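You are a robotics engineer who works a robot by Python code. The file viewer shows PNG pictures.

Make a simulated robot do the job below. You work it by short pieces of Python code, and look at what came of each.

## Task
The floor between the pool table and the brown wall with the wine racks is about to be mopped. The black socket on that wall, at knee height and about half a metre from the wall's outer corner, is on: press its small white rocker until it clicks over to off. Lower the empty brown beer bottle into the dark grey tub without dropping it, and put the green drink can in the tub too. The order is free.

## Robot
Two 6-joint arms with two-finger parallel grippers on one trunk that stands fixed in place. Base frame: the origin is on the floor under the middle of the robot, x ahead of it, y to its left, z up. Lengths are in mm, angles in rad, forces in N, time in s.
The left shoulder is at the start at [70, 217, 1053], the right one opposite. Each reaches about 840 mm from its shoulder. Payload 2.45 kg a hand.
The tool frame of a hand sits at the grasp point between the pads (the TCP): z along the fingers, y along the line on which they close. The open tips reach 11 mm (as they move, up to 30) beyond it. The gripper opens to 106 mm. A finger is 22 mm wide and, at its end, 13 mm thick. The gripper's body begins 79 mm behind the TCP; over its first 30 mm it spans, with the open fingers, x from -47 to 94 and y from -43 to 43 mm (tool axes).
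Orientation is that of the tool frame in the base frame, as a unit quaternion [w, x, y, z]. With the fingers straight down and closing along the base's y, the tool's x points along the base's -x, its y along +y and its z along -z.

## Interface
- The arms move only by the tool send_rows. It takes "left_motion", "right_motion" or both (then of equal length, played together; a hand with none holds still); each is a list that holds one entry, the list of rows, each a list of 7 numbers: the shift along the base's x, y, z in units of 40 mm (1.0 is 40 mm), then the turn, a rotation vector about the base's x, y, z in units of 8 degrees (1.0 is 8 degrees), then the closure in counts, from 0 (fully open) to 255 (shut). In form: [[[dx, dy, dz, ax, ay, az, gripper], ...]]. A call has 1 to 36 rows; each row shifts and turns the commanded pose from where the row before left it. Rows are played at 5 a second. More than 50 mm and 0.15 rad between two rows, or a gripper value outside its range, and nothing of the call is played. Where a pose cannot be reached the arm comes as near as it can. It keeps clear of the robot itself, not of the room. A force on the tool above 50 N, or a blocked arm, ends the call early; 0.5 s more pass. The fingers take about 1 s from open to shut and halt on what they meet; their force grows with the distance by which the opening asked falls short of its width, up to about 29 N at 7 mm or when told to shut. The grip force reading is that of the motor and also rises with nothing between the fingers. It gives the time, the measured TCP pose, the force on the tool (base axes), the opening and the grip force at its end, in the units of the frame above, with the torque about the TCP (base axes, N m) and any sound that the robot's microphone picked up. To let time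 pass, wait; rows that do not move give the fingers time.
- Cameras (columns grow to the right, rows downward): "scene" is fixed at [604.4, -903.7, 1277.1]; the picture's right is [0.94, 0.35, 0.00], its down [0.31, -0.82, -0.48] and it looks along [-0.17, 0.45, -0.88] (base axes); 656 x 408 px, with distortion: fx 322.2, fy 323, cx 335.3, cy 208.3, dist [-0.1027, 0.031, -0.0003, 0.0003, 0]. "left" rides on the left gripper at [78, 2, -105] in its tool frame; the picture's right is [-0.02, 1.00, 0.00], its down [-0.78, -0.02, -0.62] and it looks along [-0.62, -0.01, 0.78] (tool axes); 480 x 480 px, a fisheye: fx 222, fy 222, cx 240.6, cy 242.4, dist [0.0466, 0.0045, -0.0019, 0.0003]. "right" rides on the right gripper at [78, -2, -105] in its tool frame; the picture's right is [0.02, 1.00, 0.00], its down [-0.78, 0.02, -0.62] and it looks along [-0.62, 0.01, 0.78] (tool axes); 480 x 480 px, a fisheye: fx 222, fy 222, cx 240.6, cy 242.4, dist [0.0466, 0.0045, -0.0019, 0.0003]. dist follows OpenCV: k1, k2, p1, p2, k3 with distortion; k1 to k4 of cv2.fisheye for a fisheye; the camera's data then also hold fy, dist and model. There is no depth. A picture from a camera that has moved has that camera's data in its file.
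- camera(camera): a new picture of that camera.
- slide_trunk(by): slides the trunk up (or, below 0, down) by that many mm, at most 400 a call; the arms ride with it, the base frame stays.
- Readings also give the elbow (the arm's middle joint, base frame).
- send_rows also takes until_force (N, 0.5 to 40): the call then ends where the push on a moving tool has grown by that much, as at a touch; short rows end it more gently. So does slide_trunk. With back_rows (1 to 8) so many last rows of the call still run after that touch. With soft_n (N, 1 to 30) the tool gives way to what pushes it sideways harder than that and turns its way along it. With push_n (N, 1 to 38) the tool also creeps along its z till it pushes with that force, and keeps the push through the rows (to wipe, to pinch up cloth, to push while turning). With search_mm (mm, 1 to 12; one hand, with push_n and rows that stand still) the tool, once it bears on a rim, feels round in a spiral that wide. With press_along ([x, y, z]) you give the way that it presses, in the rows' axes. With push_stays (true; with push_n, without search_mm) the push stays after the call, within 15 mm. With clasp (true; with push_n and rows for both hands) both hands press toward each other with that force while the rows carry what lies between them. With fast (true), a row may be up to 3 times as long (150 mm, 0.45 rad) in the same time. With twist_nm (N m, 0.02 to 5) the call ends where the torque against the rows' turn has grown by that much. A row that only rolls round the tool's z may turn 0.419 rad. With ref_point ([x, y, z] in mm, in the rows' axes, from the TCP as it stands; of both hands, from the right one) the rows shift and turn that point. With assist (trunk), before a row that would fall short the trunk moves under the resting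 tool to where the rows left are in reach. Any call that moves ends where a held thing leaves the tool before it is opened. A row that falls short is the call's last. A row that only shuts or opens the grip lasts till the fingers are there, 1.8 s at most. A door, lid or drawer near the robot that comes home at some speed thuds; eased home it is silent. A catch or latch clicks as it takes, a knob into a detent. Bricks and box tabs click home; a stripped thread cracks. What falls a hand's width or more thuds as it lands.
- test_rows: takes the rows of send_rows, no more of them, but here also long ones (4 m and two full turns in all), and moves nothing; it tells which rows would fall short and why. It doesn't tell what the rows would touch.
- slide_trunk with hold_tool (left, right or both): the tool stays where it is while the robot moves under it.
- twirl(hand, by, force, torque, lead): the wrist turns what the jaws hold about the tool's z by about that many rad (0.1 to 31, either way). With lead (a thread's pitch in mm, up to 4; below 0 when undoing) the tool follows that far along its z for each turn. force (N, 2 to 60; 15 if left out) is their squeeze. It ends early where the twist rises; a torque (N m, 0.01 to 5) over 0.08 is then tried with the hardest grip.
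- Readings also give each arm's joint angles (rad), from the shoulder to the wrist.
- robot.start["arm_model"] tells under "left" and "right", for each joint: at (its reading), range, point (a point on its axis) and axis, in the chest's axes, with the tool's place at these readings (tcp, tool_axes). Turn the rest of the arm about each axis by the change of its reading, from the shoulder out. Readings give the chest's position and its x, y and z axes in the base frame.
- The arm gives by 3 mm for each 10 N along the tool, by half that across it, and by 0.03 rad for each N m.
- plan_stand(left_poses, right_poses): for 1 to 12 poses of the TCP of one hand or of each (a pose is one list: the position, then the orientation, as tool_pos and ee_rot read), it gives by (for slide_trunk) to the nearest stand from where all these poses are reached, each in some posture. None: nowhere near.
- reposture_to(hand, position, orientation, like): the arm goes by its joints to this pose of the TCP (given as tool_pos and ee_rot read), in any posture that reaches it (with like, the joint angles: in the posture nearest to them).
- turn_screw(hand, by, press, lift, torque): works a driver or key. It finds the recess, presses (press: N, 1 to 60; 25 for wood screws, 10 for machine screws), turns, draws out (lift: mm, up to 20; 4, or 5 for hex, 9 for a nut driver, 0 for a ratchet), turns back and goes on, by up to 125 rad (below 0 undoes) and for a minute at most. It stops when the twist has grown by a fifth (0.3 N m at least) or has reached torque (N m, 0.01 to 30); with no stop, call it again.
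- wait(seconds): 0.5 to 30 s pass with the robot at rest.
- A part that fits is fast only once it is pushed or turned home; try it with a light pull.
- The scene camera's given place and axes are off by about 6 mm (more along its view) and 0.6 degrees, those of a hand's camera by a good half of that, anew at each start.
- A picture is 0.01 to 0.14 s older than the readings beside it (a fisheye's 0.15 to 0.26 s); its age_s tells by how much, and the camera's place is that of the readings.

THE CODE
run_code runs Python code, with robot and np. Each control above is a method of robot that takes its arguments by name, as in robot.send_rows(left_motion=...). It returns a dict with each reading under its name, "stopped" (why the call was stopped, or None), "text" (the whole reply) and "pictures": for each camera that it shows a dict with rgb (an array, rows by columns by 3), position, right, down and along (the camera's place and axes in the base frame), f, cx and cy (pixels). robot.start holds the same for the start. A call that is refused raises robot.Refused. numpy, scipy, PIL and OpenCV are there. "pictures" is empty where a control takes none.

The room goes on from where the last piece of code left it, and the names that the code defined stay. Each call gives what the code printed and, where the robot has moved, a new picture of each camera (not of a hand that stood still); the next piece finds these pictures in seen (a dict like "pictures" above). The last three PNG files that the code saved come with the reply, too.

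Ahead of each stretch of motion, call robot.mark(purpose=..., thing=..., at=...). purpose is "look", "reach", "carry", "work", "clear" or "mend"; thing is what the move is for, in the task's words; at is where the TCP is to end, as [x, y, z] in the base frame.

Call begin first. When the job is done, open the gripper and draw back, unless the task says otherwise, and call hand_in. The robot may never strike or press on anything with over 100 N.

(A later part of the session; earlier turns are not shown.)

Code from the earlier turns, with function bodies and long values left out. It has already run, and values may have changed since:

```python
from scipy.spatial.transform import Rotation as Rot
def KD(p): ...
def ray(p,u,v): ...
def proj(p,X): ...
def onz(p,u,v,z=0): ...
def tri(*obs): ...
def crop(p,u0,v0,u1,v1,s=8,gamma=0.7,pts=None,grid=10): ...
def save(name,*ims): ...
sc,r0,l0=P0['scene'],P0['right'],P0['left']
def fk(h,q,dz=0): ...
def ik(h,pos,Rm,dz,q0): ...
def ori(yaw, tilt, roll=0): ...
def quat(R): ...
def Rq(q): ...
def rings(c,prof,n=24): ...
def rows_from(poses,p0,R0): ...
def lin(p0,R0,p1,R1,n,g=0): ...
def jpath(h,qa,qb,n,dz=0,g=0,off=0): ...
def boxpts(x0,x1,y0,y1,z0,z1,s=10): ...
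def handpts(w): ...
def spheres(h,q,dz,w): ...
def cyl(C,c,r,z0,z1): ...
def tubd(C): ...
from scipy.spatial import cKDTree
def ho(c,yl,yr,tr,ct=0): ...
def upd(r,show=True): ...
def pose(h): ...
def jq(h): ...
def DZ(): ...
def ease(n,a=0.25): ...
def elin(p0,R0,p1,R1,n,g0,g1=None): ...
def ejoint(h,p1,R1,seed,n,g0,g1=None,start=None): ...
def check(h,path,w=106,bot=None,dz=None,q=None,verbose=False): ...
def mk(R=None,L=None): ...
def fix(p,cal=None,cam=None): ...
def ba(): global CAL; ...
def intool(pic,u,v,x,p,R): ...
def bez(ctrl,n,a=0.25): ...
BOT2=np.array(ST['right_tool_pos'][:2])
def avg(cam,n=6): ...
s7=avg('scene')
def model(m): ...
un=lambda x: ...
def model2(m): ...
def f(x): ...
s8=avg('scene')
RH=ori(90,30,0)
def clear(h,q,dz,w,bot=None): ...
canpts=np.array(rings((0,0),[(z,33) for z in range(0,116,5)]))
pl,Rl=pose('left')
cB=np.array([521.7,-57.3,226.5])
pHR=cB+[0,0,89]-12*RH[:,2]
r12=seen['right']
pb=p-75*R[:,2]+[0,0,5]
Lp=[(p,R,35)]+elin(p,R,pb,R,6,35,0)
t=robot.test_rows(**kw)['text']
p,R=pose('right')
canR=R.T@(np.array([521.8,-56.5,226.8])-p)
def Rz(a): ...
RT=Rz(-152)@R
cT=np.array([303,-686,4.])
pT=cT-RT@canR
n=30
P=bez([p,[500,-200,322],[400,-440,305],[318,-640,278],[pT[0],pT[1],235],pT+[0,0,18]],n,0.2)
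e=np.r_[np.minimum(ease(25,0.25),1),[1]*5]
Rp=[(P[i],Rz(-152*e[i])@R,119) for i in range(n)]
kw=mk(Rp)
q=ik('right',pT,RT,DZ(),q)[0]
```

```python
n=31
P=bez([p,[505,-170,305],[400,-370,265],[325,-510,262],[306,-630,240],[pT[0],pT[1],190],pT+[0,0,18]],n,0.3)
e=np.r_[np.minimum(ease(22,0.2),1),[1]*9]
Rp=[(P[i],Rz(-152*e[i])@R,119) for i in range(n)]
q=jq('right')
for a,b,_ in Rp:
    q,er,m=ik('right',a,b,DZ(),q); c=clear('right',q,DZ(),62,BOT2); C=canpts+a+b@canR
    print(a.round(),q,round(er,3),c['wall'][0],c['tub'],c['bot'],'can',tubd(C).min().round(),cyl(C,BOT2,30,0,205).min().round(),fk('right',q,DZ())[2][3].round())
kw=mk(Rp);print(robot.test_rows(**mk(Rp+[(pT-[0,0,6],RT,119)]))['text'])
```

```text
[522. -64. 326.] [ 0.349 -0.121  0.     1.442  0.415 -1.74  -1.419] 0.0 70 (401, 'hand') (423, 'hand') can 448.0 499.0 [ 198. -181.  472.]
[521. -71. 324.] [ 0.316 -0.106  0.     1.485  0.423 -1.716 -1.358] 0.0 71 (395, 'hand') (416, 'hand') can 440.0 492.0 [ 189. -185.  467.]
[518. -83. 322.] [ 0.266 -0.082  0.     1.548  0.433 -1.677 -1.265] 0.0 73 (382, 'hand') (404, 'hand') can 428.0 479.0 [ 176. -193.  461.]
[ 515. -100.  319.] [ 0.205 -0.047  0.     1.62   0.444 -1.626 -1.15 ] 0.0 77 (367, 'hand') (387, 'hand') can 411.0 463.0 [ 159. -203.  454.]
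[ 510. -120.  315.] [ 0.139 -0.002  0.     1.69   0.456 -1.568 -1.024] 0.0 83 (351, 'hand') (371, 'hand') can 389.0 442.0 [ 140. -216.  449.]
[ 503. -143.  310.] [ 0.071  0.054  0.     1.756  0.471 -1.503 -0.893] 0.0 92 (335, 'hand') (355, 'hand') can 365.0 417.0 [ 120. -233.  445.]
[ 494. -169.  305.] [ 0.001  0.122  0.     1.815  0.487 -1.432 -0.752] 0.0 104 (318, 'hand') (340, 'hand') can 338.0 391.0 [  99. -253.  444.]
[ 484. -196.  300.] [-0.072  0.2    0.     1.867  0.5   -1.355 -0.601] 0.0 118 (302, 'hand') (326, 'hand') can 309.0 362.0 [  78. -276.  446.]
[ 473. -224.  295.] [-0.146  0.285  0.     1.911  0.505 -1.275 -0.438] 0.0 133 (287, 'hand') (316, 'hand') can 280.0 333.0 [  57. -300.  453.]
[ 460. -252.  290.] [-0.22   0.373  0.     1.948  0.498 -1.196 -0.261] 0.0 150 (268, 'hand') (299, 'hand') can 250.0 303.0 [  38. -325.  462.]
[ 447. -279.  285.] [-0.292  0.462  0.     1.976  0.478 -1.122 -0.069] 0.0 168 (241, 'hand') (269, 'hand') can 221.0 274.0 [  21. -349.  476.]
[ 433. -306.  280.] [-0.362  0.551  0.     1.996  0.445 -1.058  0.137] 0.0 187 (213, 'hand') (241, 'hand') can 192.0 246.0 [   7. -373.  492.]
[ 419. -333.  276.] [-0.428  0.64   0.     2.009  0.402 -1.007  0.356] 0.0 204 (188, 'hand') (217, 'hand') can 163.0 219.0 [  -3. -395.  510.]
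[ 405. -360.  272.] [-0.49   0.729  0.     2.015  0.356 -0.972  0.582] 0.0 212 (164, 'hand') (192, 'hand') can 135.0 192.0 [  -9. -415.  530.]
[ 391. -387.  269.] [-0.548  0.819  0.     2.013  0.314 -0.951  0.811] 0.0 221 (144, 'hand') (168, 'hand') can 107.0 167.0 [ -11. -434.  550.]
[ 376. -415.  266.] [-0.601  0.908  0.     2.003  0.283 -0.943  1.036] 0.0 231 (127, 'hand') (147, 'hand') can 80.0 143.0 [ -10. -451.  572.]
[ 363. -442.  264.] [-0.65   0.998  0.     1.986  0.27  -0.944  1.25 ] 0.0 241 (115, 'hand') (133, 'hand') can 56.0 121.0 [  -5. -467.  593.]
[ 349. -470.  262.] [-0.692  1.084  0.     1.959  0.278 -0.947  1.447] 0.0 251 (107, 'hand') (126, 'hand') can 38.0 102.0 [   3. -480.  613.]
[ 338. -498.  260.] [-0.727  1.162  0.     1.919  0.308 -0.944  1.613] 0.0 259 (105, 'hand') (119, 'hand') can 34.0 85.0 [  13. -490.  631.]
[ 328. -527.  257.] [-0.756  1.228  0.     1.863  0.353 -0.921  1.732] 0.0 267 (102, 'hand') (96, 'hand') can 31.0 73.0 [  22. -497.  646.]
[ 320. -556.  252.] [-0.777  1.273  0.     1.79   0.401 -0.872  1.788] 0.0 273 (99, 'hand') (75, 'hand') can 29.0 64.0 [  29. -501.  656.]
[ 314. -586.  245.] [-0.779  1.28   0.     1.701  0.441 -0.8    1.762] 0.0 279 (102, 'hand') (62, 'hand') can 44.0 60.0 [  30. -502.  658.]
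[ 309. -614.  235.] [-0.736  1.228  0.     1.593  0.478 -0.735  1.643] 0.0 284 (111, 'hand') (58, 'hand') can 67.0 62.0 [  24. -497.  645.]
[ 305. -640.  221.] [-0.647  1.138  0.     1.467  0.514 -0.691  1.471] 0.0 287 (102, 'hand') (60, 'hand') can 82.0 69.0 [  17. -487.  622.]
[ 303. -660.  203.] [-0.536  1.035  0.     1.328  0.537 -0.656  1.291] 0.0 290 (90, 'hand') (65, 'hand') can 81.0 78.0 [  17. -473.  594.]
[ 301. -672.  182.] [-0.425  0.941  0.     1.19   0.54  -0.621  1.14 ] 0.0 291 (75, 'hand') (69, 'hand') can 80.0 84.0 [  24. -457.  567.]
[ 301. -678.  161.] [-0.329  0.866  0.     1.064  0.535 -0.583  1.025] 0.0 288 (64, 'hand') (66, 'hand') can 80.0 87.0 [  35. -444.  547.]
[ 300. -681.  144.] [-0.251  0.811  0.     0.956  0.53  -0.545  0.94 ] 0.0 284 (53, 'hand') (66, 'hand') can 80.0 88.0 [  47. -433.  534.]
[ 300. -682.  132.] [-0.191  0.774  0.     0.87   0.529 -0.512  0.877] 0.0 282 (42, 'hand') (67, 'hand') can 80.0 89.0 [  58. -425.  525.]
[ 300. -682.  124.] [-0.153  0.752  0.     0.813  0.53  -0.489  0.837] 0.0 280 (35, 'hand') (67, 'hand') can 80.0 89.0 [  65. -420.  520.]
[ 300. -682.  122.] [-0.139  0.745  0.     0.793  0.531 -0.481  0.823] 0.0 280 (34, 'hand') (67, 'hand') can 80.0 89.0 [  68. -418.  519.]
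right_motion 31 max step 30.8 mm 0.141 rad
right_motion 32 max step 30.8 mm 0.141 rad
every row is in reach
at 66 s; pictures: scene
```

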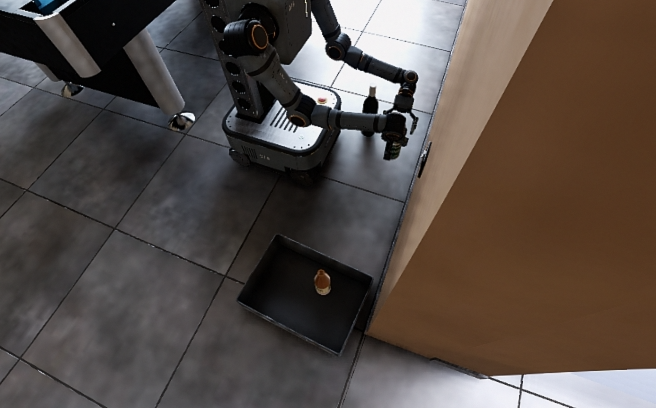

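```python
robot.mark(purpose='carry',thing='green drink can',at=pT.tolist())
r=upd(robot.send_rows(**kw))
```

```text
clock: 73.1
left_tool_pos: [514.1, 21.7, 304.6]
left_ee_rot: [0.389, 0.603, -0.554, 0.422]
left_ft_force: [-0.1, -0.2, 1.1]
left_wrist_torque: [-0.03, 0.02, 0.0]
left_width: 104.2
left_gripper_force: 0.0
left_joint angles: [0.29, 0.019, 0.0, 1.11, 1.258, -1.442, 1.435]
left_elbow: [184.9, 221.2, 462.9]
right_tool_pos: [302.1, -683.0, 121.0]
right_ee_rot: [0.221, 0.499, 0.827, -0.136]
right_ft_force: [0.4, 1.2, -0.2]
right_wrist_torque: [0.02, 0.02, 0.03]
right_width: 60.6
right_gripper_force: 14.2
right_joint angles: [-0.138, 0.747, 0.0, 0.789, 0.534, -0.48, 0.817]
right_elbow: [67.8, -418.8, 519.7]
right joints allow a turn about the tool's z of: [2.094, -3.84]
trunk travel left (down, up): [-212.0, 728.0]
chest position: [2.7, -1.9, 739.7]
chest axes: [[1.0, 0.0, -0.0021], [0.0, 1.0, 0.0014], [0.0021, -0.0014, 1.0]]
at 73 s; pictures: scene, right
```

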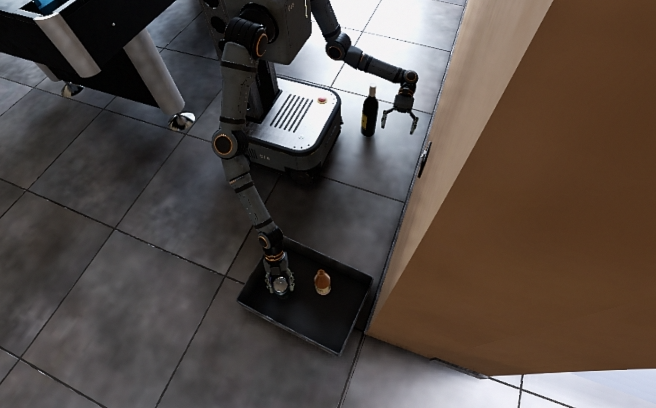

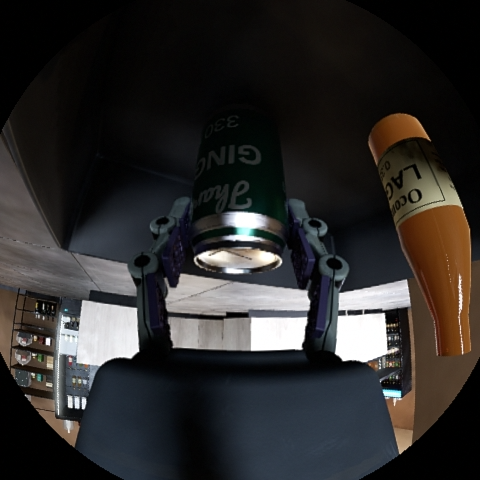

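```python
rows=[[0,0,-d/40,0,0,0,119] for d in [4,4,3,2,2,1.5,1.5,1.2,1.2,1.2,1.2,1.2]]
r=upd(robot.send_rows(right_motion=[rows],until_force=2.0))
```

```text
clock: 75.2
left_tool_pos: [514.1, 21.7, 304.5]
left_ee_rot: [0.389, 0.603, -0.554, 0.422]
left_ft_force: [0.0, -0.1, -0.3]
left_wrist_torque: [0.04, -0.01, 0.02]
left_width: 104.2
left_gripper_force: 0.1
left_joint angles: [0.29, 0.019, 0.0, 1.11, 1.258, -1.442, 1.435]
left_elbow: [184.9, 221.2, 462.9]
right_tool_pos: [301.2, -683.7, 103.7]
right_ee_rot: [0.22, 0.499, 0.827, -0.133]
right_ft_force: [-1.1, 0.3, 0.4]
right_wrist_torque: [-0.02, -0.05, -0.03]
right_width: 60.6
right_gripper_force: 14.5
right_joint angles: [-0.04, 0.702, 0.0, 0.639, 0.552, -0.419, 0.709]
right_elbow: [90.9, -408.2, 509.8]
right joints allow a turn about the tool's z of: [2.269, -3.665]
trunk travel left (down, up): [-212.0, 728.0]
chest position: [2.8, -1.8, 739.6]
chest axes: [[1.0, 0.0, -0.0021], [0.0, 1.0, 0.0014], [0.0021, -0.0014, 1.0]]
stopped in row 8 (right hand): the force on the tool changed by as much as was asked; the commanded pose now lies on the row's line, as far along as the tool got
at 75 s; pictures: scene, right
```

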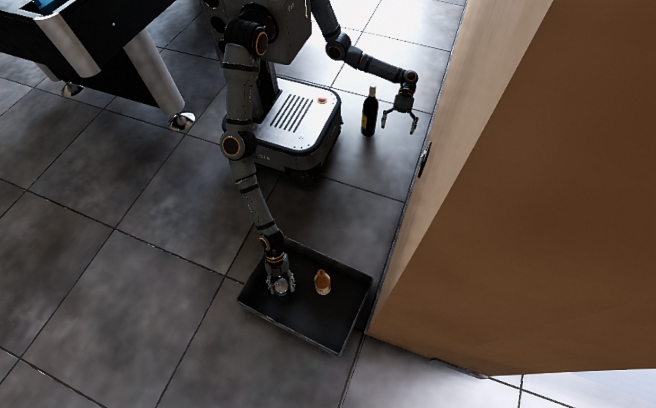

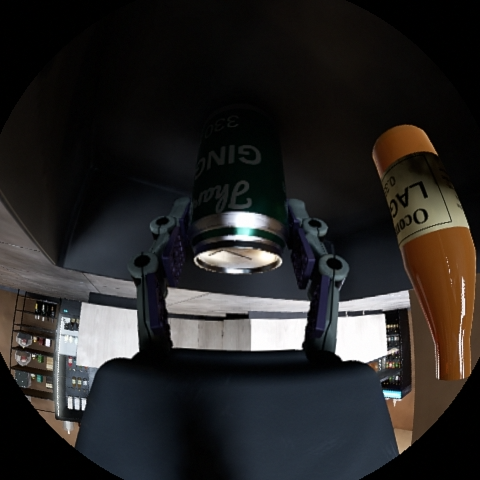

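```python
p,R=pose('right'); pe=np.array([285,-640,222.])
P=bez([p,p+[0,0,75],pe],8)
Rp=[(p,R,35)]+[(x,R,g) for x,g in zip(P,[35,35,30,20,10,0,0,0])]
check('right',Rp,100,BOT2)
kw=mk(Rp);t=robot.test_rows(**kw)['text'];print(t)
if 'every row' in t:
    robot.mark(purpose='clear',thing='green drink can',at=pe.tolist())
    r=upd(robot.send_rows(**kw))
    s9=avg('scene')
    save('a.png',crop(sc,225,70,445,370,3,0.55,grid=20),crop(s9,225,70,445,370,3,0.55,grid=20))
    save('b.png',*[crop(x,412,140,436,165,16,1.0,grid=5) for x in(s7,s8,s9)])
```

```text
right err 0.0 marg 0.37 dq 0.17 q [-0.777  1.222  0.     1.504  0.495 -0.627  1.615] {'wine': (603, 'upper', 0), 'wall': (262, 'hand', 0), 'floor': (83, 'hand', 0), 'tub': (24, 'hand', 0), 'socket': (427, 'wrist', 8), 'bot': (48, 'hand', 0)}
right_motion 9 max step 19.8 mm 0.0 rad
every row is in reach
clock: 78.1
left_tool_pos: [514.1, 21.7, 304.6]
left_ee_rot: [0.389, 0.603, -0.554, 0.422]
left_ft_force: [0.5, -0.2, -0.2]
left_wrist_torque: [-0.01, 0.0, 0.01]
left_width: 104.2
left_gripper_force: 0.0
left_joint angles: [0.29, 0.019, 0.0, 1.11, 1.258, -1.442, 1.435]
left_elbow: [184.8, 222.1, 460.1]
right_tool_pos: [285.4, -637.9, 221.8]
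right_ee_rot: [0.222, 0.499, 0.826, -0.138]
right_ft_force: [-1.0, -0.8, -0.4]
right_wrist_torque: [-0.01, -0.03, 0.01]
right_width: 106.0
right_gripper_force: 0.0
right_joint angles: [-0.794, 1.237, 0.0, 1.52, 0.471, -0.635, 1.656]
right_elbow: [23.6, -498.0, 651.1]
right joints allow a turn about the tool's z of: [1.222, -4.538]
trunk travel left (down, up): [-212.0, 728.0]
chest position: [2.6, -1.9, 739.6]
chest axes: [[1.0, 0.0, -0.0019], [0.0, 1.0, 0.0015], [0.0019, -0.0015, 1.0]]
at 78 s; pictures: scene, right, a.png, b.png
```

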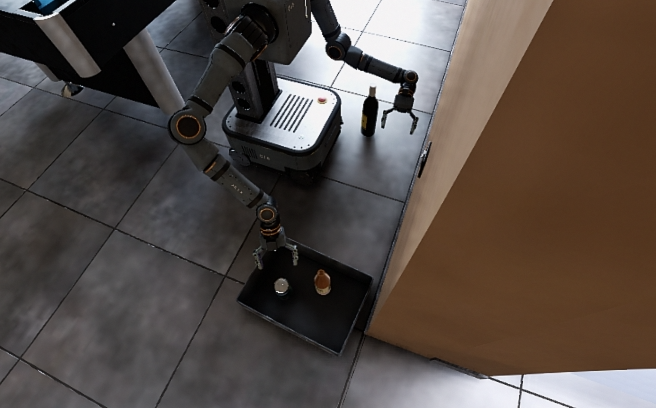

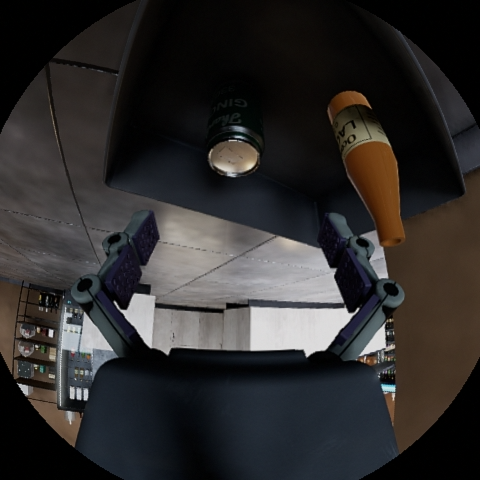

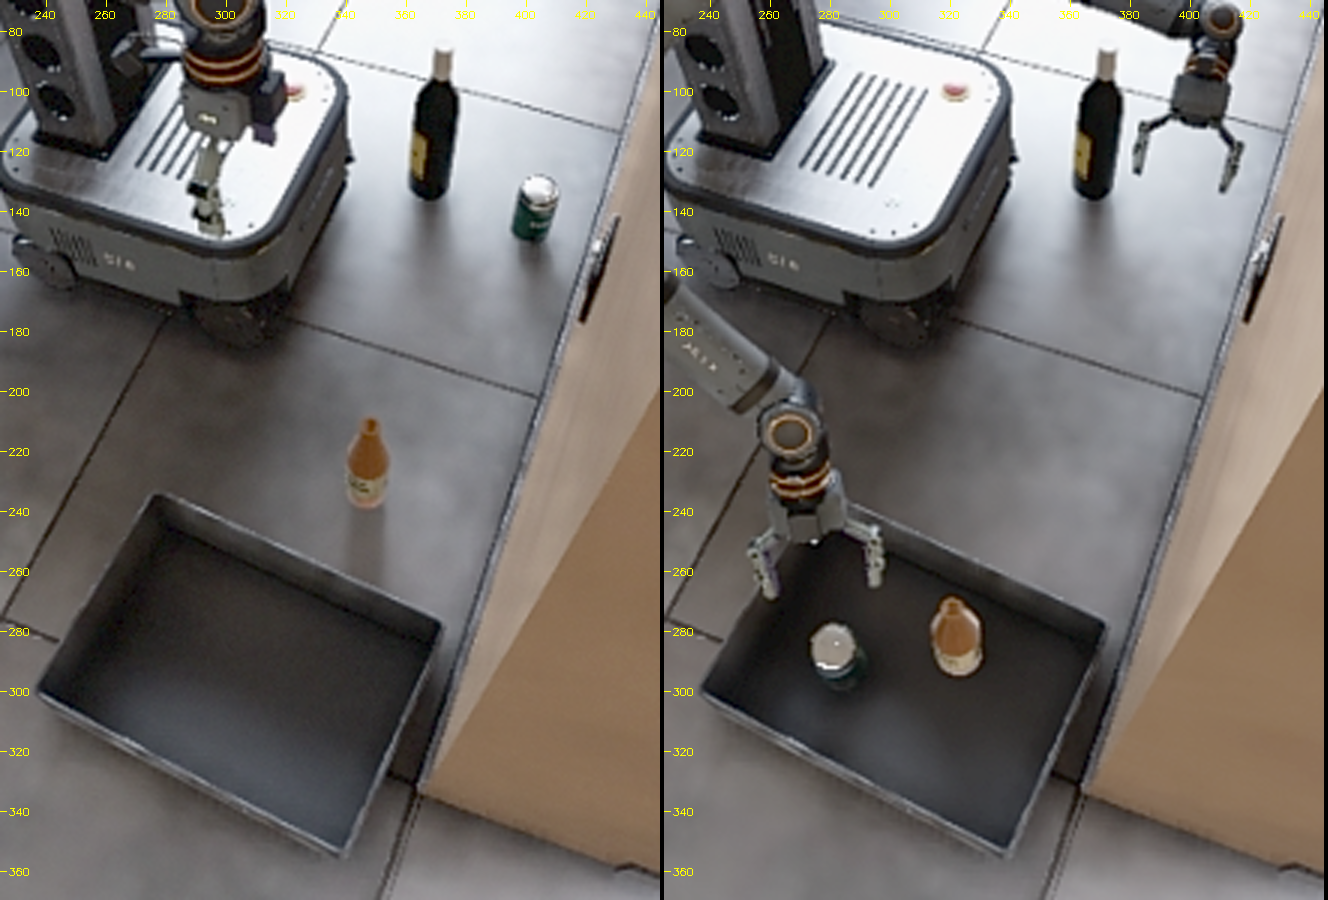

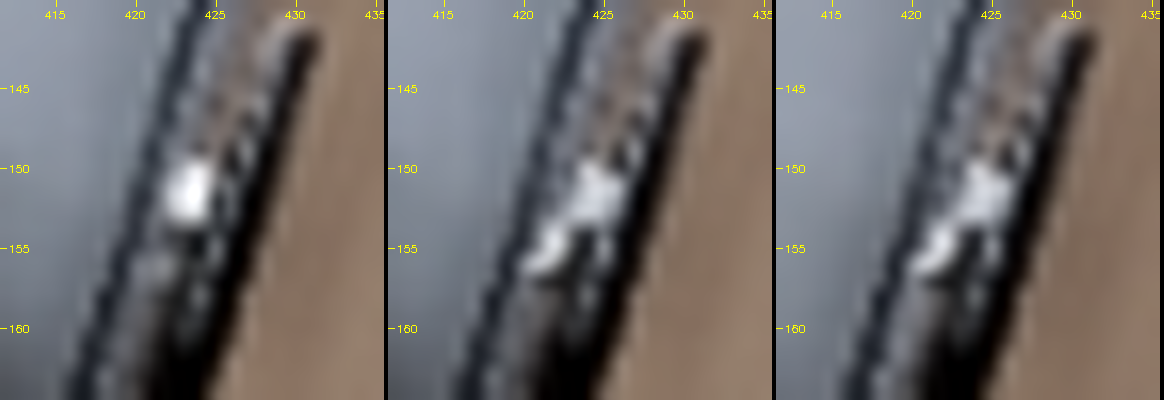

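Request:
hand_in()

```text
Handed in.
```

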